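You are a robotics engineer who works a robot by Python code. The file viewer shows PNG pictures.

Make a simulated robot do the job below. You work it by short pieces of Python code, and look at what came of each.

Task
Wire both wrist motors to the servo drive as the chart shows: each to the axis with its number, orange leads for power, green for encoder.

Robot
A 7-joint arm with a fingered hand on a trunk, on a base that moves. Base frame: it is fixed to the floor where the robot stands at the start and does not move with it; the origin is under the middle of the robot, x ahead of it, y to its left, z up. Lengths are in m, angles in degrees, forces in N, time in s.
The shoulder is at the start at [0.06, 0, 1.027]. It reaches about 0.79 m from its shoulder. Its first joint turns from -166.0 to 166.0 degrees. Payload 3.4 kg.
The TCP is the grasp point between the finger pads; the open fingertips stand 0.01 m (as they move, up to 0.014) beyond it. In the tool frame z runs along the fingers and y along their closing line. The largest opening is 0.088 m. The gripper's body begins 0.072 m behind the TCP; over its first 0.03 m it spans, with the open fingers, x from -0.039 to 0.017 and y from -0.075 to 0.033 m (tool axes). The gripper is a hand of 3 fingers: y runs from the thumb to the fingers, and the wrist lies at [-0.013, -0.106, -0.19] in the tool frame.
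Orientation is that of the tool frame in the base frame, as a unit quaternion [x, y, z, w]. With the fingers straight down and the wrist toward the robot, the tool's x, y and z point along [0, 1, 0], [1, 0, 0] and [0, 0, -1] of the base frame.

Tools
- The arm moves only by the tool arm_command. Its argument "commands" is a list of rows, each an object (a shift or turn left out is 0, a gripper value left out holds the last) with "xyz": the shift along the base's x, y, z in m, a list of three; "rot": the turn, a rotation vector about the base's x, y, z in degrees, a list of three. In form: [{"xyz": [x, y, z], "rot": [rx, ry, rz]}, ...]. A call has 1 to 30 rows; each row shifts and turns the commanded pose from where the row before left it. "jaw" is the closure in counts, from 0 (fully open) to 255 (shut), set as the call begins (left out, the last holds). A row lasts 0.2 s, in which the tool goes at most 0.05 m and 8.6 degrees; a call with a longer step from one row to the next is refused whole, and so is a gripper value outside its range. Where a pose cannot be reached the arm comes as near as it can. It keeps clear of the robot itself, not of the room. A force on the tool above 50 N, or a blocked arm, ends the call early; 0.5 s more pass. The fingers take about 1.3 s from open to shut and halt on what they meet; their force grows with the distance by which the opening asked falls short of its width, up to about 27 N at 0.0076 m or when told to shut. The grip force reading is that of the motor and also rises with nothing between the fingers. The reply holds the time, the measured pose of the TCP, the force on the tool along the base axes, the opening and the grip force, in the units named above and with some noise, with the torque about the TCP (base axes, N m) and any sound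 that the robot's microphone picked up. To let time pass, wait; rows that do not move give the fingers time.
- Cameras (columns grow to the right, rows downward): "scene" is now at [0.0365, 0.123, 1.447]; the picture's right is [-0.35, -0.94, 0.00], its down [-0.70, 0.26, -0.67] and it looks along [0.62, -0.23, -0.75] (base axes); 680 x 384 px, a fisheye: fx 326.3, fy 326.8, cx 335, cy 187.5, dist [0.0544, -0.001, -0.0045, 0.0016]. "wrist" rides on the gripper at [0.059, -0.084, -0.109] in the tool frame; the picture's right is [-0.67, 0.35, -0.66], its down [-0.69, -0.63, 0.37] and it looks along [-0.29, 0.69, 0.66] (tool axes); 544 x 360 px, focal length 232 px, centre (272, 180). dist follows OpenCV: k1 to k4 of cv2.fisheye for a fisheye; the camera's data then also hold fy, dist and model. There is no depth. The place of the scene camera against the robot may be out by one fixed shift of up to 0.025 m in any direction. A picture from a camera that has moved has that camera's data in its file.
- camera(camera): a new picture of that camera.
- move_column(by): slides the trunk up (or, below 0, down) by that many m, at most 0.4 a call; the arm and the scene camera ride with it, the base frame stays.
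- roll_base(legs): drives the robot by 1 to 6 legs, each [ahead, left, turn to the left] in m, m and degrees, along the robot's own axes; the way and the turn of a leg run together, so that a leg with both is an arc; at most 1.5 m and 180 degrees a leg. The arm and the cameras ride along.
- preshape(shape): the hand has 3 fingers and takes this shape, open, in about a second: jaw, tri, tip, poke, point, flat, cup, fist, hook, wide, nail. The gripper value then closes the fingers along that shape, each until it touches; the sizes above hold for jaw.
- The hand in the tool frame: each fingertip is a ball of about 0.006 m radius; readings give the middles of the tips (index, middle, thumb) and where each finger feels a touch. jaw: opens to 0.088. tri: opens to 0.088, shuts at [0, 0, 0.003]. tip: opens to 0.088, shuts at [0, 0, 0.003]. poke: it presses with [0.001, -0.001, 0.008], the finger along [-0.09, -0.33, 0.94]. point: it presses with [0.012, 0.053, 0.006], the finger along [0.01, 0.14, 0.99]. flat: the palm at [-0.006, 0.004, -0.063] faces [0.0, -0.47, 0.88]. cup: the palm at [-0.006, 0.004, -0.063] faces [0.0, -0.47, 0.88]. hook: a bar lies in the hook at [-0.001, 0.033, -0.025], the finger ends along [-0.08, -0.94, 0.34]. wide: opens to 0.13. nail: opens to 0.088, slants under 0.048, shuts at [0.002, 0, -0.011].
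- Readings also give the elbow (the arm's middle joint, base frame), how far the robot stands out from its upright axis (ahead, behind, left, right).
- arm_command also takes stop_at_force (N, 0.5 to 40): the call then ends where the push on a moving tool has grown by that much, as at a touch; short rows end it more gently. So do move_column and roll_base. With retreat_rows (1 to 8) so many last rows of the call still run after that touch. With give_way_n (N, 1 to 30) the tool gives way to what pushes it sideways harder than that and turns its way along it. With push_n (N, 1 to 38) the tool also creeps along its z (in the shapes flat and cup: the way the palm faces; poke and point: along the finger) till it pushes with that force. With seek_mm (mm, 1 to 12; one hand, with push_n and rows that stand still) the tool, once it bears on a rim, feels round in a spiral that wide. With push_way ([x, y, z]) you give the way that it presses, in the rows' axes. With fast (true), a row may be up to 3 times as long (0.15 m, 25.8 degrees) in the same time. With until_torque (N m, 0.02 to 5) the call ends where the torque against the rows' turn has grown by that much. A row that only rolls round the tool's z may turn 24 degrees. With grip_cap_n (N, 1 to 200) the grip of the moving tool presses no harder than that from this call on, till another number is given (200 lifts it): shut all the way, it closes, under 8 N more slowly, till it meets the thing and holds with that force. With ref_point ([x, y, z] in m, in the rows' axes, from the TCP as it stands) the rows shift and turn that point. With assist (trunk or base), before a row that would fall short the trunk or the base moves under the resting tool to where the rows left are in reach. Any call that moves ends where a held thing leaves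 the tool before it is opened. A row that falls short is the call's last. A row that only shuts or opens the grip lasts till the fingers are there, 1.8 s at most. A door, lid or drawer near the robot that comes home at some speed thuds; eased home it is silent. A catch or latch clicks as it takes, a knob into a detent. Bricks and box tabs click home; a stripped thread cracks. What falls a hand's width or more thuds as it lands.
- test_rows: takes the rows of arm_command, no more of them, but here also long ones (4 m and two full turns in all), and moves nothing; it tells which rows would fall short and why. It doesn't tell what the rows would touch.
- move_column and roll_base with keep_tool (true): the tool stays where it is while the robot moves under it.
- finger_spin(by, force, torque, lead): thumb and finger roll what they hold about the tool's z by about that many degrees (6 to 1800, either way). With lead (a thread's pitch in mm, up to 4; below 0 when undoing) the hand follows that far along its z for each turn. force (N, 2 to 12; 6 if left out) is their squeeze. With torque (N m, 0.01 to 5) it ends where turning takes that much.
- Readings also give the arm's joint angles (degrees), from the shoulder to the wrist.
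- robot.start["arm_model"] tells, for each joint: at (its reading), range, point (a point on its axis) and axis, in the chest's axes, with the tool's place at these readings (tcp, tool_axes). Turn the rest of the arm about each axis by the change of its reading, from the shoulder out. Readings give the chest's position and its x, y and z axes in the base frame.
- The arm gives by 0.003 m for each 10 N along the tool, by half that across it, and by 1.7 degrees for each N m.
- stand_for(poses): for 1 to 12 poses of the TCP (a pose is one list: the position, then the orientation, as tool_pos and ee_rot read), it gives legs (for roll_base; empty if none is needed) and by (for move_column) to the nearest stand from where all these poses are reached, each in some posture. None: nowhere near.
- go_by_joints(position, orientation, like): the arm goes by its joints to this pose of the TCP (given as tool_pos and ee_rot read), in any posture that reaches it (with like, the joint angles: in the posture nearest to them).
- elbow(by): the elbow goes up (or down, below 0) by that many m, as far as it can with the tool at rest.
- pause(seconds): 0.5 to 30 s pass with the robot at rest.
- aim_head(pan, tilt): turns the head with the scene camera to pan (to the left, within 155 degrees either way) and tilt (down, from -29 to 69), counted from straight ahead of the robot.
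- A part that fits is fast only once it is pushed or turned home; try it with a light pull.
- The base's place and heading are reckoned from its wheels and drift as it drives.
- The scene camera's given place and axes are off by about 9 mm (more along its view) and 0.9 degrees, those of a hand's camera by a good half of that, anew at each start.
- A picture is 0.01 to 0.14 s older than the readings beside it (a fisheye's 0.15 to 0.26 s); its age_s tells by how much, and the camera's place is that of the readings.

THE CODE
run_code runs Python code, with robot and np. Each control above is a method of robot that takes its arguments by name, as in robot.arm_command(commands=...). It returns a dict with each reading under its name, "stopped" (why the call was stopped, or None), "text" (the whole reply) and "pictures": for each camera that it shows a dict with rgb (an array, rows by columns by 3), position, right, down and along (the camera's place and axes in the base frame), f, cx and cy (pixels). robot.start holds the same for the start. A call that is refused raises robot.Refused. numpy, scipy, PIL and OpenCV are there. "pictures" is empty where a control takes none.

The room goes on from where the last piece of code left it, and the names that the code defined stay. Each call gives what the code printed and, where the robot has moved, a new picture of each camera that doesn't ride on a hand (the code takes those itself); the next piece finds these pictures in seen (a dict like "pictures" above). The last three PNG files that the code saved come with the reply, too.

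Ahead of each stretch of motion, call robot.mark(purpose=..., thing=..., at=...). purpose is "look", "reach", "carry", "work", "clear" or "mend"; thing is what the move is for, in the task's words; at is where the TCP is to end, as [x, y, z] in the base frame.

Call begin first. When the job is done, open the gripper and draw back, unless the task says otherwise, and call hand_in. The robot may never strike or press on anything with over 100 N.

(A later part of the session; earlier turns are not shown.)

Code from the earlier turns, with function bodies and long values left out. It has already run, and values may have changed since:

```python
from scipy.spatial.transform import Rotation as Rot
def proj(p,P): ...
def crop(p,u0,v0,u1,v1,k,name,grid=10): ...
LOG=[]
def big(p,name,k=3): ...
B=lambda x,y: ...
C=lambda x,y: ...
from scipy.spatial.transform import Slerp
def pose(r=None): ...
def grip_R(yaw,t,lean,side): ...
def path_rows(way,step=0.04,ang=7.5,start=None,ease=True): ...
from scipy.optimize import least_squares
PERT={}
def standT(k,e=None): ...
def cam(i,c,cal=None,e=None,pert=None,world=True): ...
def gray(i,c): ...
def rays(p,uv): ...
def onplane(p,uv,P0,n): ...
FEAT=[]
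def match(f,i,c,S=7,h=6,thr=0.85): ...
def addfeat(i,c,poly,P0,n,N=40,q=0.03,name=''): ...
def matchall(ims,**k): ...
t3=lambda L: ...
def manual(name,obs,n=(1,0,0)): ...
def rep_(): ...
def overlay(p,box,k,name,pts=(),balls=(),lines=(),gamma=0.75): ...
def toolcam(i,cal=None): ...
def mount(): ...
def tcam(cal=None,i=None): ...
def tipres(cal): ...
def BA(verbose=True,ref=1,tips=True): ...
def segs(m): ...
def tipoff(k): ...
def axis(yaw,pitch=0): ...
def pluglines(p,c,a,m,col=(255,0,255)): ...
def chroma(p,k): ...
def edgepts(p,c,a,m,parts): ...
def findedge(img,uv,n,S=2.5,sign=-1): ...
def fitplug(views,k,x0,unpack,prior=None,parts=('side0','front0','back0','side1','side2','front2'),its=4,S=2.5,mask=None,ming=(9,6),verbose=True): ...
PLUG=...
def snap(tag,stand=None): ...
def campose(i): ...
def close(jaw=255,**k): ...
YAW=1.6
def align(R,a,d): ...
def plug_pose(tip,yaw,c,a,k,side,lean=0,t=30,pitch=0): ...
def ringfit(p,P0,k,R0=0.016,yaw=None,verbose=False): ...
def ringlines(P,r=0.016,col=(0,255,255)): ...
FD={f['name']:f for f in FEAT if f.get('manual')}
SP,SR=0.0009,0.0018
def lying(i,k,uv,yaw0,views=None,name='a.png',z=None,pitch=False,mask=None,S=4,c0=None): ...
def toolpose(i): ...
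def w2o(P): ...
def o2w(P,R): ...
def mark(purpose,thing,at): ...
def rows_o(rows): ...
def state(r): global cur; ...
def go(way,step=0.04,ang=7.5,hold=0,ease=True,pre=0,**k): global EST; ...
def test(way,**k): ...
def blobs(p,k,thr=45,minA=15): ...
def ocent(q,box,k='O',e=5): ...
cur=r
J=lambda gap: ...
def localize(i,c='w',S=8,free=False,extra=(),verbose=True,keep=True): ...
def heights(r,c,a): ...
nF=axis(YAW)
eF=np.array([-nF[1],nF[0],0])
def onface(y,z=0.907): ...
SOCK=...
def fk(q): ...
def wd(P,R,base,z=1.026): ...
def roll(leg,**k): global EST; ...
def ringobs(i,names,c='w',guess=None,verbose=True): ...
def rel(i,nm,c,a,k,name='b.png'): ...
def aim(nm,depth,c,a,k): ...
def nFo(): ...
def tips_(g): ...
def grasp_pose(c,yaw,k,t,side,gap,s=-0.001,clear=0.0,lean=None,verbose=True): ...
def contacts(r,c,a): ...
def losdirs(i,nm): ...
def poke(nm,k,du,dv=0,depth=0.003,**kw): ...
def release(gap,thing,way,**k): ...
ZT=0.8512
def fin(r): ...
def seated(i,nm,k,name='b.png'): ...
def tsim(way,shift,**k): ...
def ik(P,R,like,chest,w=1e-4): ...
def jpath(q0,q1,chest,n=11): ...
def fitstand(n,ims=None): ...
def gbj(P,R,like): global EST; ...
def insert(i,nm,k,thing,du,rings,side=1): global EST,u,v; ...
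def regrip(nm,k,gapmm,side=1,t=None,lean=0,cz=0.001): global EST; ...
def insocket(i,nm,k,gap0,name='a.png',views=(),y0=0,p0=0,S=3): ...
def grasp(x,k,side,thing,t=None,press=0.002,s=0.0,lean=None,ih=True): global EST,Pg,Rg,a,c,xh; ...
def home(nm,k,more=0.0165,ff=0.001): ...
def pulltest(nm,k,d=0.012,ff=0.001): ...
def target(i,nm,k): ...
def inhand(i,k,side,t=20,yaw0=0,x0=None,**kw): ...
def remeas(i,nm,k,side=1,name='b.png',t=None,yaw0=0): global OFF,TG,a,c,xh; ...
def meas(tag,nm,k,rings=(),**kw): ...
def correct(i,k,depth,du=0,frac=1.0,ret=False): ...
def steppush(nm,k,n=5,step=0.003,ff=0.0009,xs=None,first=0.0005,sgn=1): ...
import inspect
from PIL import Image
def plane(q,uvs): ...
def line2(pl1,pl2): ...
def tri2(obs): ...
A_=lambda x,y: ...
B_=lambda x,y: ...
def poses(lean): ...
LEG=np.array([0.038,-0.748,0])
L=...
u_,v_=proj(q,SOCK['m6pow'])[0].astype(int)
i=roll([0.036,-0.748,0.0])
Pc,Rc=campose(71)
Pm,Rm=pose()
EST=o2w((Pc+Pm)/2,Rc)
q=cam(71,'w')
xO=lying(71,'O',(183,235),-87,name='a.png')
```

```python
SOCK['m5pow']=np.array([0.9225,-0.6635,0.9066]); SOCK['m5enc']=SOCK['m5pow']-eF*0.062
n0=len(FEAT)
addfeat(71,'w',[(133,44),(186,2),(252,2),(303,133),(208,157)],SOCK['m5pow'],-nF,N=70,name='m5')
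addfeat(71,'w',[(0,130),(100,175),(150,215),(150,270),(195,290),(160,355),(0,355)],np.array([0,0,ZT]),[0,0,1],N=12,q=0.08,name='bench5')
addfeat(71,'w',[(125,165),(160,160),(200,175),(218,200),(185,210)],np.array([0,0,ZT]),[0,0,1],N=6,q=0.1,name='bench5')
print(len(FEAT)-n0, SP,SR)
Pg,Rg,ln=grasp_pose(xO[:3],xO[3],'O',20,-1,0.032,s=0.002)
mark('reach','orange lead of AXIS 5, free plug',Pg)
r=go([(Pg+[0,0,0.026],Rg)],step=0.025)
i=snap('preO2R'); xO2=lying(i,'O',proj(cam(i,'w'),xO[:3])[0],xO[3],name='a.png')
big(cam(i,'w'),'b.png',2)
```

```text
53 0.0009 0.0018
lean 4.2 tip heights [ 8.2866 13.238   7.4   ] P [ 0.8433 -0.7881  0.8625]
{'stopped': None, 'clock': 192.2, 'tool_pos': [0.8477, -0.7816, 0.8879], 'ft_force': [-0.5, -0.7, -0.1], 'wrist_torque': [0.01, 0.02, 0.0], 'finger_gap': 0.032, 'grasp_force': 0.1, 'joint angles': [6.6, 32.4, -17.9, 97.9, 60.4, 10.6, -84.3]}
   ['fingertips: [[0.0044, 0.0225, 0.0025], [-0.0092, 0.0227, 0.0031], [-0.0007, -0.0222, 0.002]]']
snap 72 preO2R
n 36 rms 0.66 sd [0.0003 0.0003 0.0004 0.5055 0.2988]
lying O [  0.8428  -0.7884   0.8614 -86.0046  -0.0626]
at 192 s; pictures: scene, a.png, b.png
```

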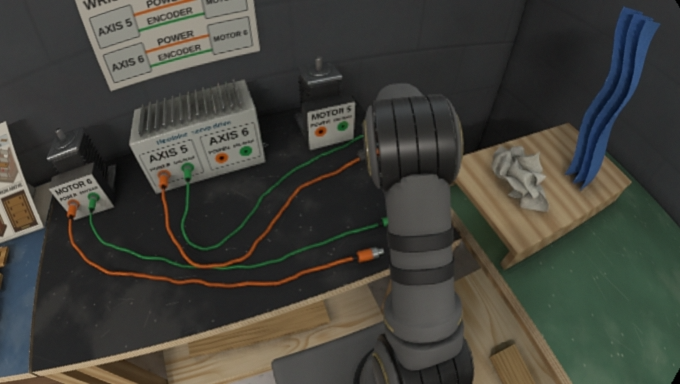

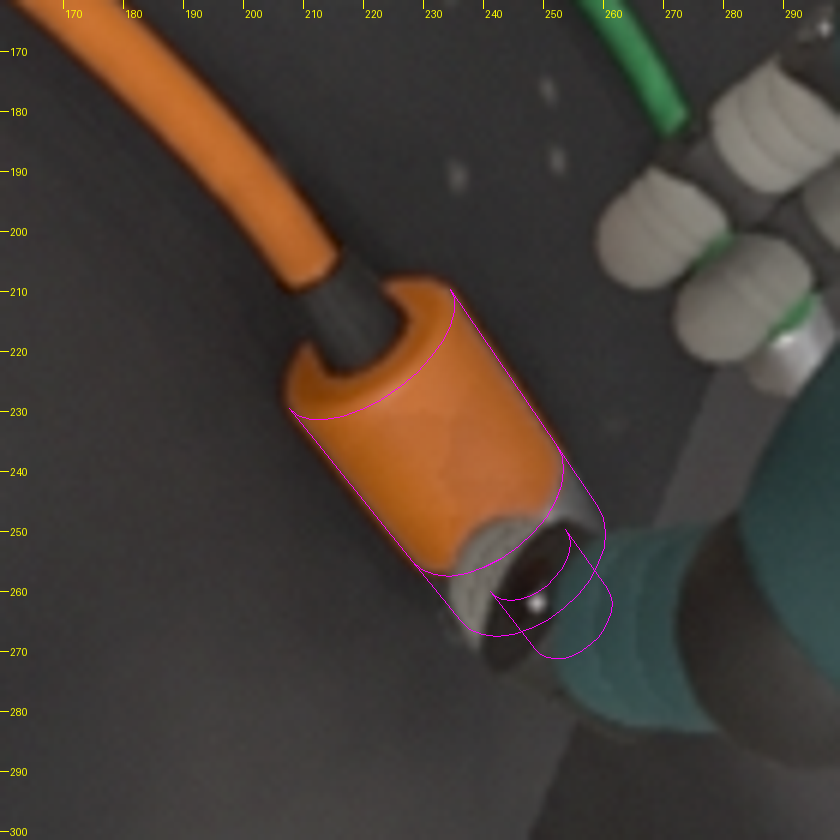

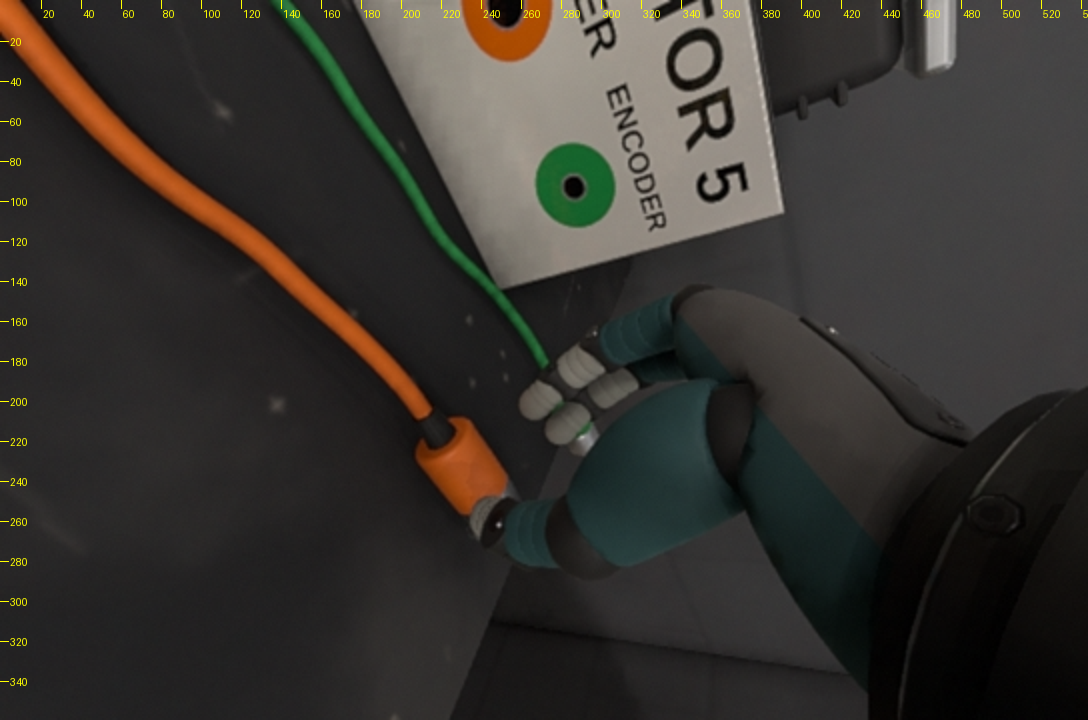

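```python
F5=FEAT[n0:]
RING5={}   # (i,name)->pixel
def ring5(i,names):
    for nm in names:
        uv,Cc,rr=ringfit(cam(i,'w'),SOCK[nm],'O' if 'pow' in nm else 'G',R0=0.0153); RING5[(i,nm)]=uv; print(i,nm,uv,Cc,round(rr,5))
def match5(i,S=8):
    n=0
    for f in F5:
        if f['ref']==(i,'w'): continue
        m=match(f,i,'w',S=S)
        if m is not None: f['obs'][(i,'w')]=m; n+=1
    return n
def BA5(ims,verbose=True):
    Fs=[f for f in F5 if sum((i,'w') in f['obs'] for i in ims)>=2]; P0=SOCK['m5pow'].copy(); ez=np.array([0,0,1.])
    face=np.array([f['name']=='m5' for f in Fs]); Pf=np.array([f['P'] for f in Fs])
    x0=np.r_[0,0,0,0,0,np.concatenate([PERT.get((i,'w'),np.zeros(6)) for i in ims]),np.where(face[:,None],np.c_[(Pf-P0)@eF,Pf[:,2]-P0[2]],Pf[:,:2]).ravel()]
    O={i:([j for j,f in enumerate(Fs) if (i,'w') in f['obs']],np.array([f['obs'][(i,'w')] for f in Fs if (i,'w') in f['obs']])) for i in ims}
    def un(x):
        n=axis(YAW+np.degrees(x[3])); e=np.array([-n[1],n[0],0]); O_=P0+x[:3]; ab=x[5+6*len(ims):].reshape(-1,2)
        P=np.where(face[:,None],O_+ab[:,:1]*e+ab[:,1:]*ez,np.c_[ab,np.full(len(ab),ZT+x[4])])
        return P,{'m5pow':O_,'m5enc':O_-e*0.062}
    def res(x):
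        P,S_=un(x); out=[[x[3]/0.005,x[4]/0.0005,(S_['m5pow'][2]-0.9061)/0.0005]]
        for j,i in enumerate(ims):
            pe=x[5+6*j:11+6*j]; q=cam(i,'w',pert=pe); out.append(pe/np.array([SP]*3+[SR]*3))
            if len(O[i][0]):
                d=(proj(q,P[O[i][0]])-O[i][1])/0.3; nr=np.linalg.norm(d,axis=1,keepdims=True)+1e-9; out.append((d*np.sqrt(4*np.log1p(nr**2/4))/nr).ravel())
            for nm in S_:
                if (i,nm) in RING5: out.append((proj(q,S_[nm])[0]-RING5[(i,nm)])/0.15)
        return np.concatenate(out)
    f=least_squares(res,x0,x_scale=1e-3); x=f.x; P,S_=un(x); SOCK.update(S_)
    for g,p in zip(Fs,P): g['P']=p
    for j,i in enumerate(ims): PERT[(i,'w')]=x[5+6*j:11+6*j]
    for g in F5:
        if not any(g is h for h in Fs): g['P']=onplane(cam(*g['ref']),g['obs'][g['ref']],SOCK['m5pow'] if g['name']=='m5' else np.array([0,0,ZT]),g['n'])[0]
    for i in ims:
        if len(O[i][0]):
            d=np.linalg.norm(proj(cam(i,'w'),P[O[i][0]])-O[i][1],axis=1)
            for j,e in zip(O[i][0],d):
                if e>1.5 and Fs[j]['ref']!=(i,'w'): del Fs[j]['obs'][(i,'w')]
            if verbose: print(i,len(d),np.median(d).round(2),(PERT[(i,'w')][:3]*1000).round(1),np.degrees(PERT[(i,'w')][3:]).round(2))
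    print('sock',S_,'dyaw',np.degrees(x[3]).round(2),'dZT',round(x[4]*1000,2))
print(match5(72)); ring5(71,['m5pow','m5enc']); ring5(72,['m5enc']); BA5([71,72])
xO2=lying(72,'O',None,xO[3],c0=xO[:3],views=[(71,'w')],name=None,pitch=True); print(toolpose(72)[0],EST[0])
```

```text
26
71 m5pow [191.7515  56.9697] [ 0.9225 -0.6638  0.9069] 0.01552
71 m5enc [228.2055 123.1598] [ 0.9242 -0.725   0.9068] 0.01535
72 m5enc [286.6881  93.2369] [ 0.9242 -0.7249  0.9057] 0.01561
71 26 0.06 [ 0.5  0.  -0.5] [ 0.05 -0.01 -0.01]
72 26 0.04 [ 0.6 -0.2 -0.1] [-0.04  0.05  0.01]
sock {'m5pow': array([ 0.9246, -0.6634,  0.9058]), 'm5enc': array([ 0.9263, -0.7254,  0.9058])} dyaw -0.05 dZT -0.07
n 99 rms 0.56 sd [0.0002 0.0002 0.0003 0.4449 0.6416]
lying O [  0.8434  -0.7885   0.8616 -85.198   -0.8893]
[ 0.8436 -0.7867  0.8893] [ 0.8433 -0.7881  0.8885]
at 192 s; pictures: none, as the robot has not moved
```

```python
i=grasp(xO2,'O',-1,'orange lead of AXIS 5, free plug',press=-0.0005,s=0.003,ih=False)
print(cur.get('touch'),cur['fingertips'])
c,a,xh=inhand(i,'O',-1,t=20,yaw0=0); heights(cur,c,a); contacts(cur,c,a)
```

```text
lean 4.2 tip heights [ 8.2866 13.238   7.4   ] P [ 0.8439 -0.7898  0.8625]
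{'stopped': None, 'clock': 194.0, 'tool_pos': [0.8466, -0.7843, 0.8634], 'ft_force': [-0.7, -0.3, -0.2], 'wrist_torque': [-0.01, -0.02, 0.04], 'finger_gap': 0.032, 'grasp_force': 0.1, 'joint angles': [16.9, 34.8, -5.7, 97.9, 65.4, 5.5, -94.3]}
   ['fingertips: [[0.0044, 0.0225, 0.0025], [-0.0092, 0.0227, 0.0031], [-0.0007, -0.0222, 0.002]]']
{'stopped': None, 'clock': 195.6, 'tool_pos': [0.8466, -0.7844, 0.8631], 'ft_force': [0.0, 0.2, 0.1], 'wrist_torque': [0.01, 0.04, -0.03], 'finger_gap': 0.0156, 'grasp_force': 12.8, 'joint angles': [17.0, 34.9, -5.6, 97.9, 65.4, 5.4, -94.3]}
   ['mean force: [0.29, -0.13, -0.04]', 'fingertips: [[0.0042, 0.0125, 0.0032], [-0.009, 0.0137, 0.0024], [-0.0003, -0.0159, 0.0029]]', 'touch: [[0.0055, 0.0099, 0.002], [-0.0094, 0.0102, 0.0026], [0.0001, -0.0115, 0.0026]]']
snap 73 grip
tool [ 0.8443 -0.7894  0.8629] planned [ 0.8439 -0.7898  0.8625]
[[0.0055, 0.0099, 0.002], [-0.0094, 0.0102, 0.0026], [0.0001, -0.0115, 0.0026]] [[0.0042, 0.0125, 0.0032], [-0.009, 0.0137, 0.0024], [-0.0003, -0.0159, 0.0029]]
n 16 rms 0.8 sd [0.0003 0.0003 0.0004 0.6641 0.4918]
in hand [-0.0093 -0.001   0.0047 19.901   0.1566] tip [-0.0454 -0.0009  0.0178]
tips above axis (mm) [-3.1  2.1 -1.3] along [-13.2  -1.   -9.1]
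contacts above axis (mm) [-2.5  2.1 -1.2] along [-14.8  -0.6  -9.6] side [ 11.   11.2 -10.4]
at 196 s; pictures: scene, a.png
```

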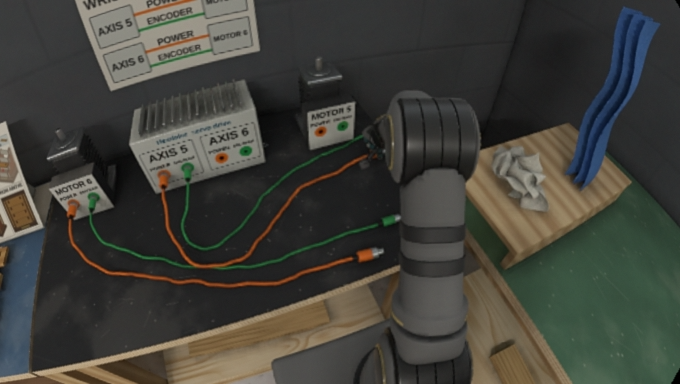

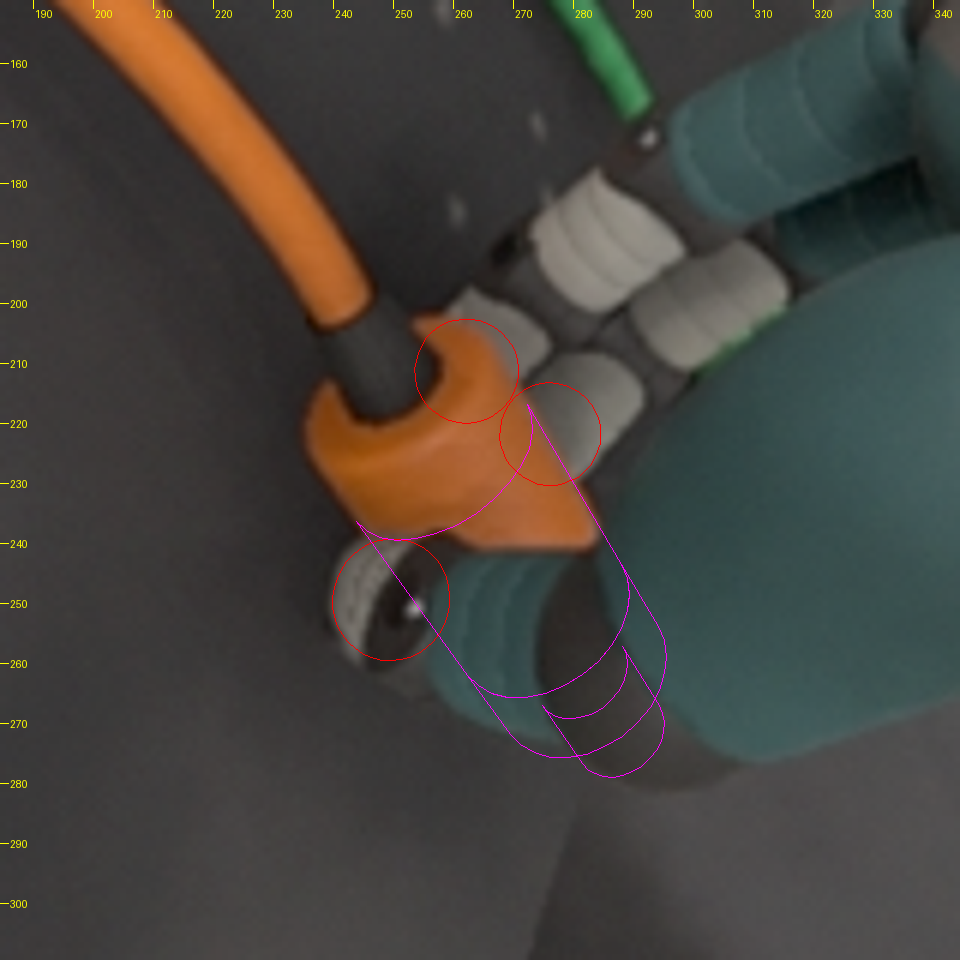

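```python
rr=robot.camera(camera='wrist'); print(rr.keys()); print(rr['text'])
for _ in range(4):
    r_=robot.test_rows(commands=[dict(xyz=[0,0,0.001])]); print(r_.get('touch'),r_.get('fingertips'),r_.get('clock'))
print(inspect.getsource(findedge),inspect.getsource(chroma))
crop(cam(73,'w'),225,180,305,260,12,'a.png')
```

```text
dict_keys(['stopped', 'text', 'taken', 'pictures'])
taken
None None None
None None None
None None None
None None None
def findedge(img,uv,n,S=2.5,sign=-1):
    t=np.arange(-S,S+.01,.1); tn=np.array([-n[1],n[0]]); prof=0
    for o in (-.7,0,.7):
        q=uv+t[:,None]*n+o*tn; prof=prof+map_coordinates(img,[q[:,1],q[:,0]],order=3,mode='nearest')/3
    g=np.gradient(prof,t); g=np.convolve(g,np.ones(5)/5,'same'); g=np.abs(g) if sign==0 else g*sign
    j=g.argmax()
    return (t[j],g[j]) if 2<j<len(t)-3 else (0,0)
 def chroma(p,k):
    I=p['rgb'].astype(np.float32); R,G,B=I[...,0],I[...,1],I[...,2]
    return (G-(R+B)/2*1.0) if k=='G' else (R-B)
at 196 s; pictures: scene, a.png
```

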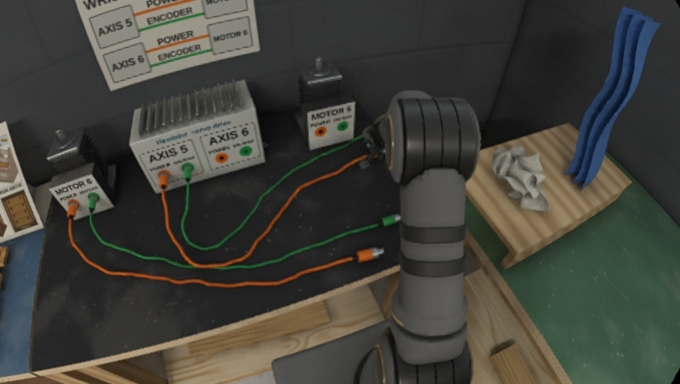

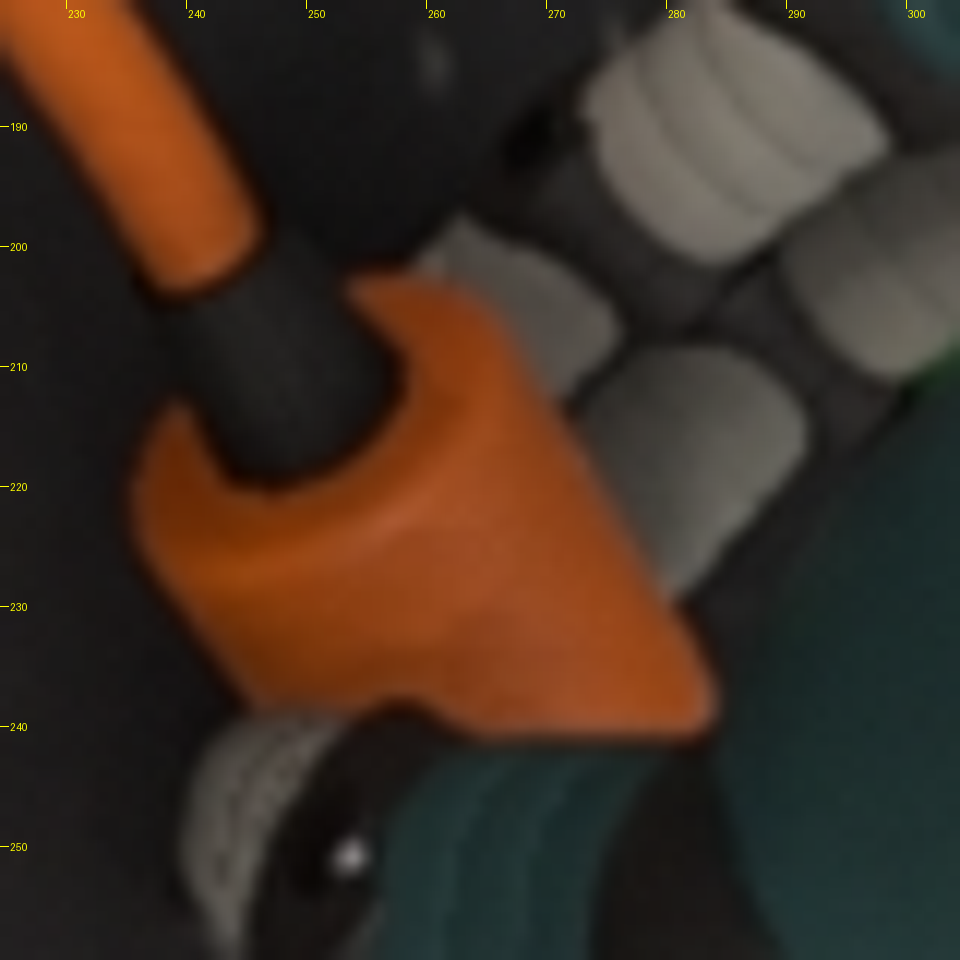

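```python
BOOT={'O':0.0056,'G':0.0046}
def rearpts(p,c,a,k,rb):
    m=PLUG[k]; r=m['r']; h=m['L']/2; v=p['position']-c; e1=v-a*(v@a); D=np.linalg.norm(e1); e1/=D; e2=np.cross(a,e1); b=np.arccos(r/D); P=[];N=[];T=[];K=[]
    for sg in (1,-1):
        n=np.cos(b)*e1+sg*np.sin(b)*e2
        for s_ in np.linspace(-h+0.002,h-0.001,18): P.append(c+a*s_+r*n); N.append(n); T.append(a); K.append('side')
        for th in np.radians(np.linspace(105,140,5)):
            n=np.cos(th)*e1+sg*np.sin(th)*e2; P.append(c-a*h+(r-0.0002)*n); N.append(n); T.append(np.cross(a,n)); K.append('rim')
    for th in np.radians(np.linspace(-75,75,11)):
        n=np.cos(th)*e1+np.sin(th)*e2; P.append(c-a*h+rb*n); N.append(-n); T.append(np.cross(a,n)); K.append('boot')
    return np.array(P),np.array(N),np.array(T),K
def rearobs(p,c,a,k,rb,S,mask=None):
    P,N,T,K=rearpts(p,c,a,k,rb); uv=proj(p,P); tg=proj(p,P+T*1e-4)-uv; nn=np.c_[-tg[:,1],tg[:,0]]; nn/=np.linalg.norm(nn,axis=1,keepdims=True)
    nn*=np.sign(((proj(p,P+N*1e-4)-uv)*nn).sum(1))[:,None]; u0,v0=np.maximum(uv.mean(0)-60,0).astype(int); ch=chroma(p,k)[v0:v0+120,u0:u0+120]; out=[]
    h=PLUG[k]['L']/2; b0,b1=proj(p,np.array([c-a*h,c-a*(h+0.015)])); db=(b1-b0)/np.linalg.norm(b1-b0); wb=np.ptp((uv[np.array(K)=='boot']-b0)@[-db[1],db[0]])/2/np.sin(np.radians(75))
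    for j in range(len(P)):
        if mask is not None and mask(uv[j]): continue
        if K[j]=='rim' and abs((uv[j]-b0)@[-db[1],db[0]])<wb+2: continue
        t,g=findedge(ch,uv[j]-[u0,v0],nn[j],S)
        if g>8: out.append((j,uv[j]+t*nn[j],nn[j]))
    return out
def una(x):
    th,ya=np.radians(x[3:5]); return np.array(x[:3]),np.array([-np.cos(th)*np.cos(ya),np.sin(ya),np.sin(th)*np.cos(ya)])
def inrear(i,k,x0,name='a.png',touch=True,verbose=True,st=0.0003,bias=None):
    q=tcam(i=i); rd=LOG[i]['r']; tips=np.array(rd['fingertips']); tuv=proj(q,tips); mask=lambda uv: uv[1]>tuv[2][1]-14
    try: TC=np.array(rd['touch'],float); assert TC.shape==(3,3) and np.isfinite(TC).all()
    except Exception: TC=None
    x=np.r_[x0[:5],BOOT[k],0.0]; r=PLUG[k]['r']
    for S in (6,4,3,2,1.5,1.5):
        ob=rearobs(q,*una(x),k,x[5],S,mask); J_=[o[0] for o in ob]; U=np.array([o[1] for o in ob]); NN=np.array([o[2] for o in ob])
        def res(x):
            c_,a_=una(x); d=(((proj(q,rearpts(q,c_,a_,k,x[5])[0][J_])-U)*NN).sum(1)+x[6])/0.25; out=[np.sign(d)*np.sqrt(2*np.log1p(d*d/2)),[(x[5]-BOOT[k])/0.0005,x[6]/0.5,(x[3]-x0[3])/8,(x[4]-x0[4])/8]]
            dist=lambda T:np.linalg.norm(np.cross(T-c_,a_),axis=1)
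            if touch:
                if TC is not None: d=dist(TC); out.append([(d[0]-d[1])/(st*1.4),((d[0]+d[1])/2-d[2])/(st*1.4)])
                d=dist(tips); out.append([(d[0]-d[1])/0.001,((d[0]+d[1])/2-d[2])/0.002])
            return np.concatenate(out)
        f=least_squares(res,x,x_scale=[1e-3]*3+[1,1,1e-3,1]); x=f.x
    c_,a_=una(x)
    if verbose: print('n',len(ob),'rms',np.sqrt(np.mean(f.fun[:len(ob)]**2)).round(2),'x',x.round(4),'sd',np.sqrt(np.diag(np.linalg.pinv(f.jac.T@f.jac))).round(4),'tip',((c_+a_*tipoff(k))*1000).round(1))
    if name: overlay(q,(220,180,310,290),9,name,lines=pluglines(q,c_,a_,PLUG[k]),pts=[(P,(0,255,255)) for P in rearpts(q,c_,a_,k,x[5])[0][J_]])
    return c_,a_,x
x0=np.array([0.0005,-0.0007,0.002,20,0]); 
inrear(73,'O',x0,touch=False,name=None); c,a,xh=inrear(73,'O',x0); heights(cur,c,a); contacts(cur,c,a)
match5(73); ring5(73,['m5enc']); BA5([71,72,73]); P,R=toolpose(73); print('world c',P+R.apply(c),R.apply(a),np.degrees(np.arctan2(*R.apply(a)[1::-1])))
```

```text
n 43 rms 0.55 x [-0.0011  0.0007  0.0038 17.8344 -1.8144  0.0054  0.3112] sd [0.0012 0.0019 0.0027 0.6667 0.7236 0.0003 0.3793] tip [-37.6  -0.5  15.5]
n 45 rms 0.67 x [ 0.0001 -0.0007  0.0016 18.7514 -0.8083  0.0051 -0.0411] sd [0.0002 0.0002 0.0003 0.5841 0.6351 0.0002 0.0855] tip [-36.2  -1.2  14. ]
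tips above axis (mm) [-2.8  2.2 -1.1] along [-3.6  8.6  1. ]
contacts above axis (mm) [-2.1  2.1 -0.9] along [-5.2  9.1  0.4] side [ 10.5  11.  -10.8]
73 m5enc [318.6682  78.6417] [ 0.9263 -0.7254  0.9058] 0.01583
71 26 0.06 [ 0.5  0.2 -0.5] [ 0.05 -0.01 -0.03]
72 26 0.04 [ 0.7 -0.  -0.2] [-0.04  0.06 -0.01]
73 20 0.05 [ 0.  -0.3  0. ] [ 0.   -0.01  0.04]
sock {'m5pow': array([ 0.9245, -0.6635,  0.9058]), 'm5enc': array([ 0.9262, -0.7255,  0.9058])} dyaw -0.04 dZT -0.12
world c [ 0.8437 -0.7901  0.8614] [ 0.0734 -0.9972  0.0174] -85.79173774371763
at 196 s; pictures: a.png
```

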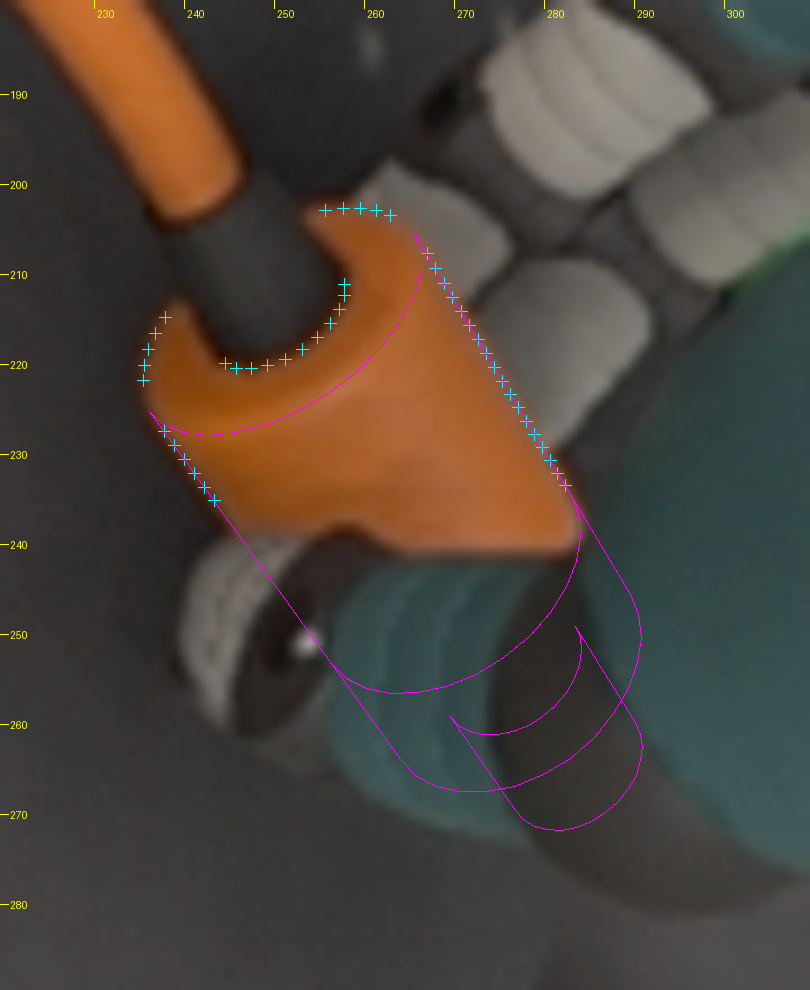

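```python
BOOT['O']=0.0052
NM='m5pow'
Pn,Rn=plug_pose(SOCK[NM]-nF*0.008,YAW,c,a,'O',-1,lean=-4,t=20)
sl=Slerp([0,1],Rot.concatenate([EST[1],Rn]))
way=[(EST[0]+[0,0.002,0.022],sl(0.03)),(np.array([0.838,-0.735,0.915]),sl(0.5)),(Pn-nF*0.022+[0,-0.004,0.002],sl(0.97)),(Pn,Rn)]
print(Pn,wd(Pn+nF*0.027,Rn,(0.263,-0.591))); test(way+[(Pn+nF*0.027,Rn)],step=0.025,ang=6)
# what the wrist camera will see there
q=dict(tcam(i=73)); M=Rn.as_matrix(); q.update(position=Pn+M@q['position'],right=M@q['right'],down=M@q['down'],along=M@q['along'])
im=Image.fromarray(LOG[73]['w']['rgb']).resize((1088,720)); from PIL import ImageDraw; d=ImageDraw.Draw(im)
Pf=np.array([f['P'] for f in FEAT if len(f['obs'])>=2]); Pf=Pf[(Pf-q['position'])@q['along']>0.02]
for u_,v_ in proj(q,Pf): d.ellipse([2*u_-2,2*v_-2,2*u_+2,2*v_+2],fill=(255,255,0))
for nm in ('m5pow','m5enc','a6enc','a6pow'):
    for L,col in ringlines(SOCK[nm],0.0153): d.line([tuple(2*x) for x in proj(q,np.array(L))],fill=(0,255,255))
im.save('a.png')
```

```text
[ 0.8776 -0.664   0.9073] 0.5675280257579299
18 every row is in reach
at 196 s; pictures: scene, a.png
```

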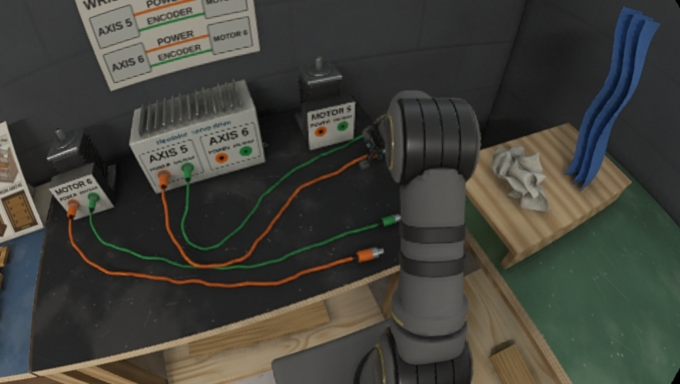

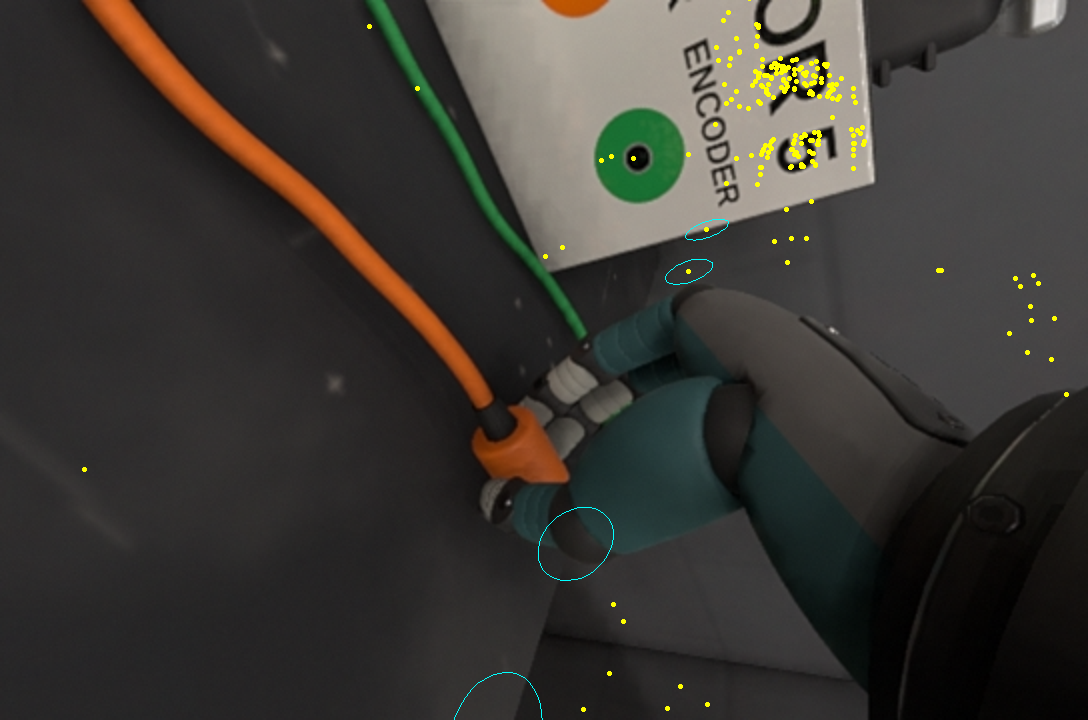

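```python
mark('carry','orange lead to MOTOR 5 power',Pn)
r=go(way,step=0.025,ang=6,hold=1,jaw=255,grip_cap_n=12)
i=snap('nearM5P'); print(cur.get('touch'),cur['elbow'])
big(cam(i,'w'),'b.png',2); q=cam(i,'s'); u_,v_=proj(q,SOCK[NM])[0].astype(int); crop(q,u_-40,v_-35,u_+50,v_+45,10,'c.png')
c,a,xh=inrear(i,'O',xh)
```

```text
{'stopped': None, 'clock': 199.6, 'tool_pos': [0.8798, -0.6584, 0.9062], 'ft_force': [0.1, -0.3, -0.2], 'wrist_torque': [0.03, -0.02, 0.0], 'finger_gap': 0.0166, 'grasp_force': 11.8, 'joint angles': [18.8, 53.7, 0.9, 53.0, 38.0, 73.9, -128.2]}
   ['fingertips: [[0.0061, 0.0135, 0.0031], [-0.009, 0.0137, 0.0024], [0.0011, -0.0146, 0.0014]]', 'touch: [[0.0054, 0.0102, 0.0017], [-0.0089, 0.0106, 0.0032], [0.0003, -0.0124, 0.002]]']
snap 74 nearM5P
[[0.0054, 0.0102, 0.0017], [-0.0089, 0.0106, 0.0032], [0.0003, -0.0124, 0.002]] [0.5424, -0.6643, 1.1568]
n 41 rms 0.63 x [ 0.0007 -0.0009  0.0002 18.4251 -2.9408  0.005  -0.2373] sd [0.0002 0.0002 0.0003 0.5507 0.5778 0.0001 0.096 ] tip [-35.6  -2.8  12.3]
at 200 s; pictures: scene, b.png, c.png, a.png
```

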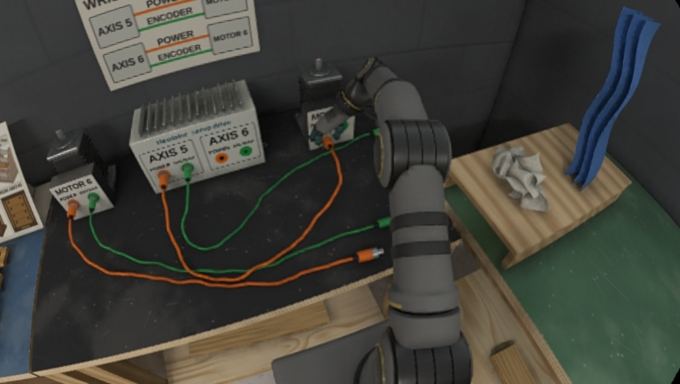

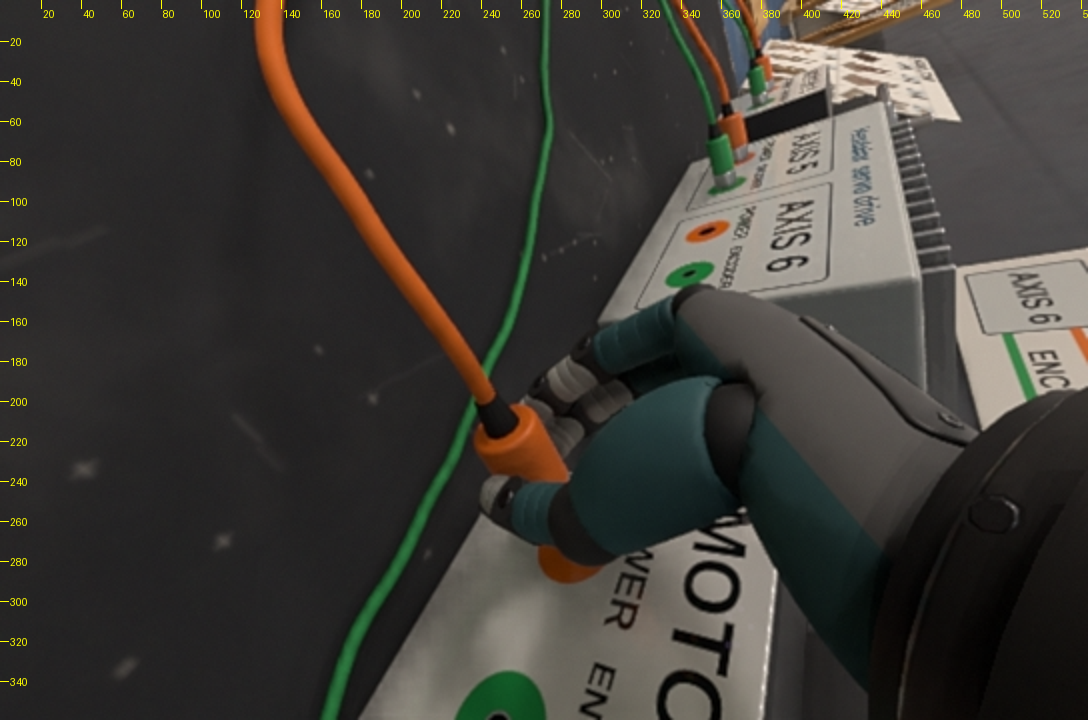

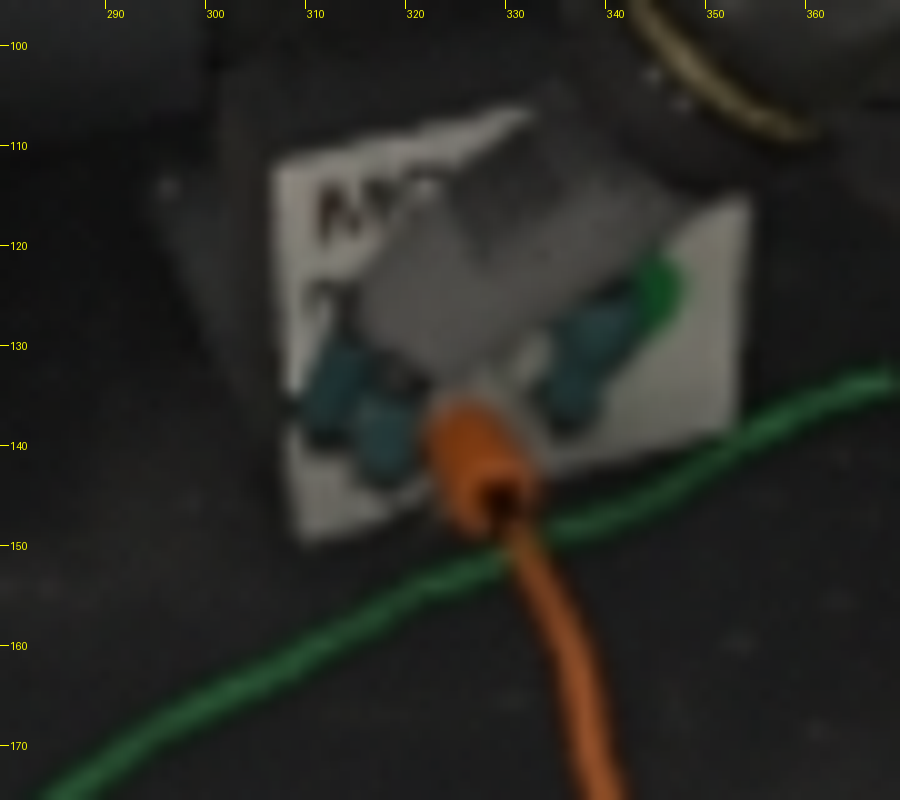

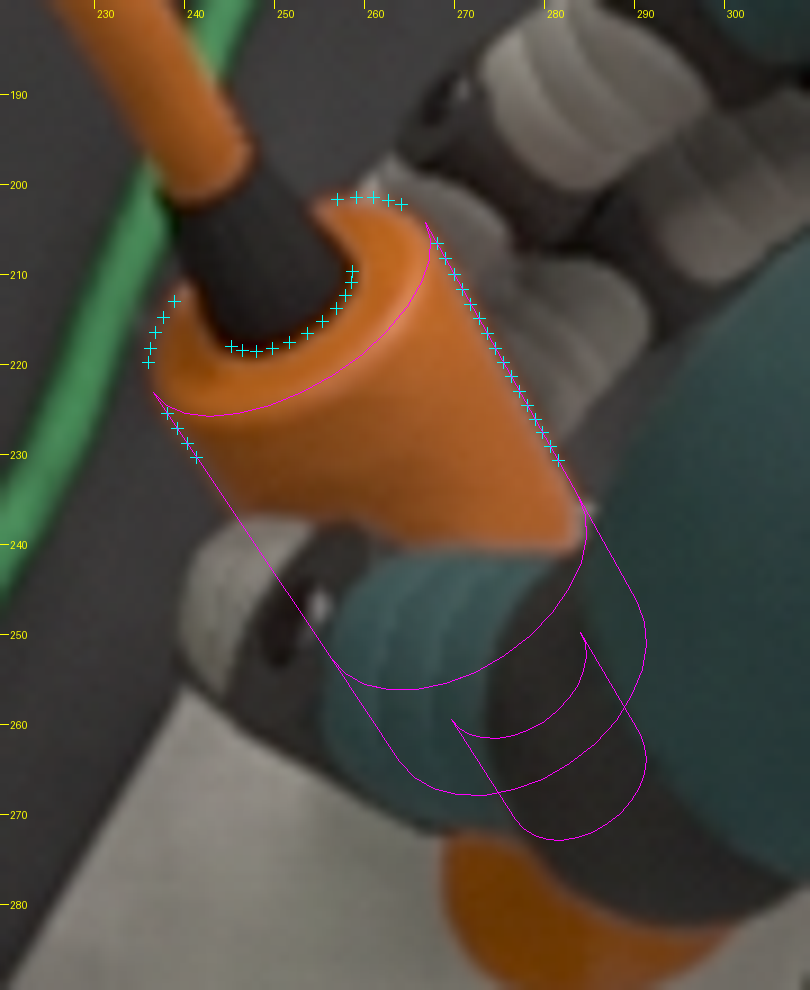

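```python
print(match5(74)); localize(74); BA5([71,72,73,74]); localize(74); localize(74,'s')
def showtip(i,k,name='a.png'):
    P,R=toolpose(i); q=cam(i,'w'); tip=P+R.apply(c+a*tipoff(k)); d=tip-SOCK[NM]; u,v=losdirs(i,NM); aw=R.apply(a)
    print('depth,left,up',(np.array([d@nF,d@eF,d[2]])*1000).round(2),'u,v',(np.array([d@u,d@v])*1000).round(2),'yaw,pitch',np.round([np.degrees(np.arctan2(aw[1],aw[0]))-YAW,np.degrees(np.arcsin(aw[2]))],1),'u',u.round(2))
    if name: overlay(q,(220,190,330,360),6,name,lines=pluglines(q,P+R.apply(c),aw,PLUG[k])+ringlines(SOCK['m5pow'],0.0156)+ringlines(SOCK['m5enc'],0.0156)+ringlines(SOCK[NM],PLUG[k]['rp']))
showtip(74,'O')
P,R=toolpose(74); q=cam(74,'s'); u_,v_=proj(q,SOCK[NM])[0].astype(int)
overlay(q,(u_-20,v_-25,u_+40,v_+25),16,'b.png',lines=pluglines(q,P+R.apply(c),R.apply(a),PLUG['O'])+ringlines(SOCK['m5pow'],0.0156)+ringlines(SOCK['m5enc'],0.0156))
```

```text
18
loc 74 w n 52 med 0.18 [-0.5267 -0.0916  0.5356] [ 0.0589 -0.0636  0.034 ]
71 39 0.06 [ 0.7  0.2 -0.5] [ 0.06  0.01 -0.04]
72 26 0.04 [ 0.8 -0.  -0.2] [-0.03  0.06 -0.01]
73 20 0.05 [ 0.2 -0.3  0. ] [ 0.01 -0.01  0.03]
74 18 0.05 [-0.5 -0.2  0.6] [-0.01 -0.02  0.05]
sock {'m5pow': array([ 0.9245, -0.6636,  0.906 ]), 'm5enc': array([ 0.9262, -0.7256,  0.906 ])} dyaw 0.03 dZT -0.19
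loc 74 w n 52 med 0.15 [-0.3806 -0.0243  0.4175] [ 0.0544 -0.0806  0.0151]
loc 74 s n 94 med 0.22 [-0.9052  1.1682  0.1816] [ 0.0648  0.0423 -0.0584]
depth,left,up [-9.63 -1.8   1.57] u,v [2.34 0.46] yaw,pitch [-2.   0.1] u [ 0.02 -0.61  0.79]
at 200 s; pictures: a.png, b.png
```

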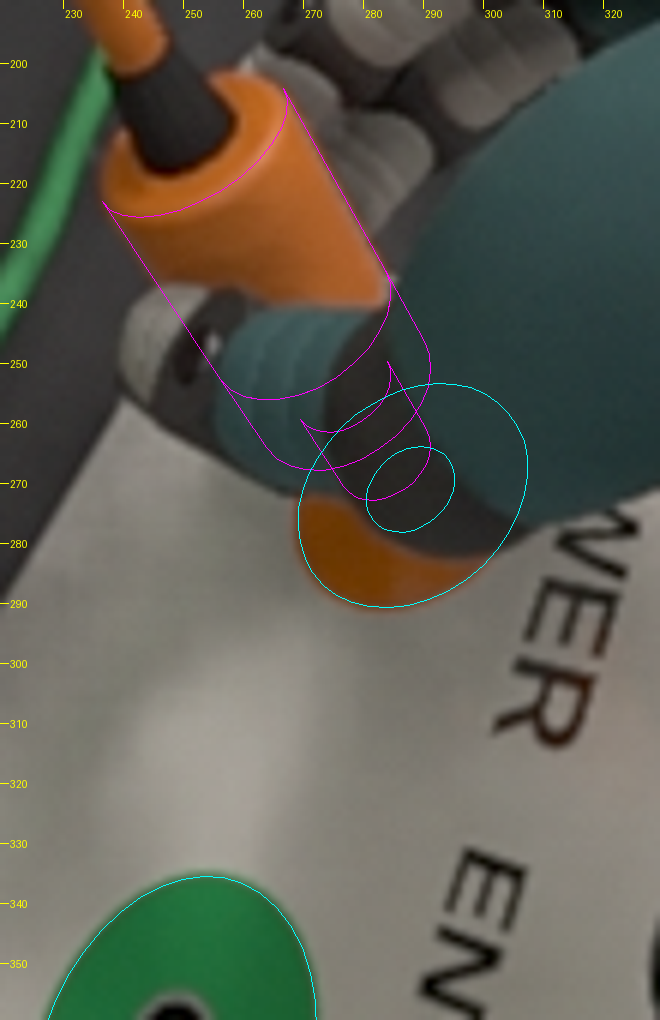

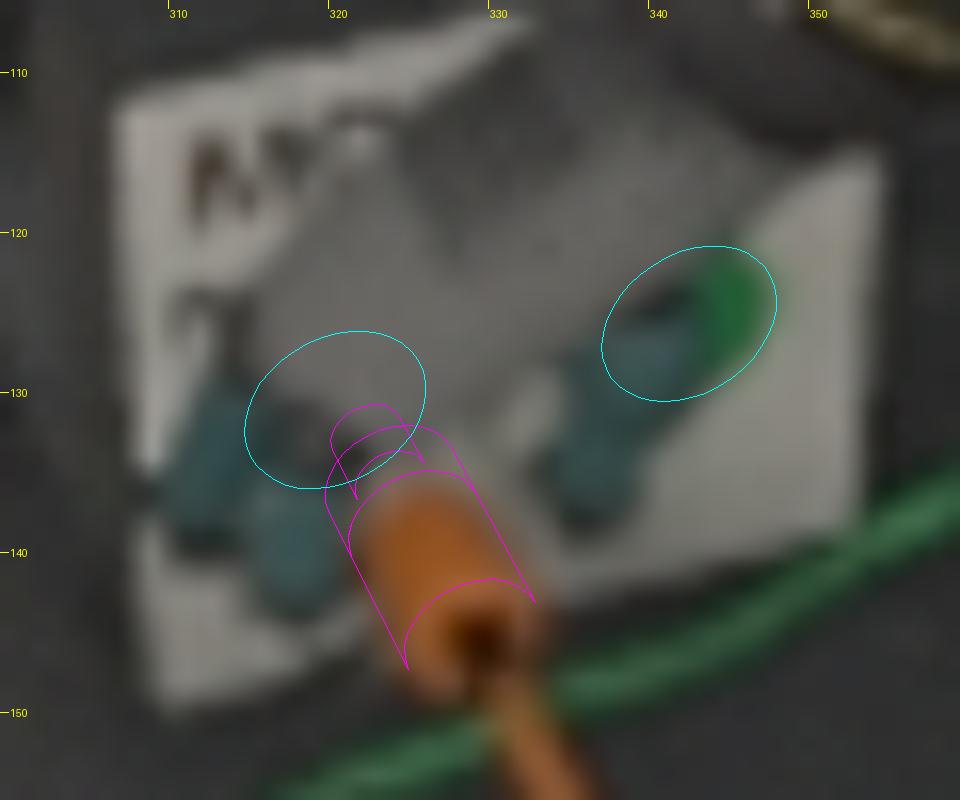

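```python
from scipy.ndimage import gaussian_filter
def avgpics(i,n=5):
    for cn,key in (('wrist','w'),('scene','s')):
        ims=[LOG[i][key]['rgb'].astype(float)]+[robot.camera(camera=cn)['pictures'][cn]['rgb'].astype(float) for _ in range(n)]
        print(cn,'spread',[np.abs(m-ims[-1]).mean().round(2) for m in ims[:-1]])
        LOG[i][key]=dict(LOG[i][key]); LOG[i][key]['rgb']=np.clip(np.mean(ims[1:],0)+0.5,0,255).astype(np.uint8)
avgpics(74)
for j in (71,72,73):
    localize(j,'s',verbose=False); q=cam(j,'s')
    for nm in (('m5pow','m5enc') if j>71 else ('m5pow',)):
        uv,Cc,rr=ringfit(q,SOCK[nm],'O' if 'pow' in nm else 'G',R0=0.0156); print(j,nm,(uv-proj(q,SOCK[nm])[0]).round(2),round(rr,4))
```

```text
wrist spread [np.float64(1.48), np.float64(0.84), np.float64(1.83), np.float64(3.96), np.float64(7.52)]
scene spread [np.float64(0.8), np.float64(0.8), np.float64(0.8), np.float64(0.8), np.float64(0.8)]
71 m5pow [-0.16  0.01] 0.0155
72 m5pow [-0.26  0.08] 0.0155
72 m5enc [-0.16 -0.17] 0.0151
73 m5pow [-0.24  0.11] 0.0156
73 m5enc [-0.27 -0.04] 0.0151
at 200 s; pictures: none, as the robot has not moved
```

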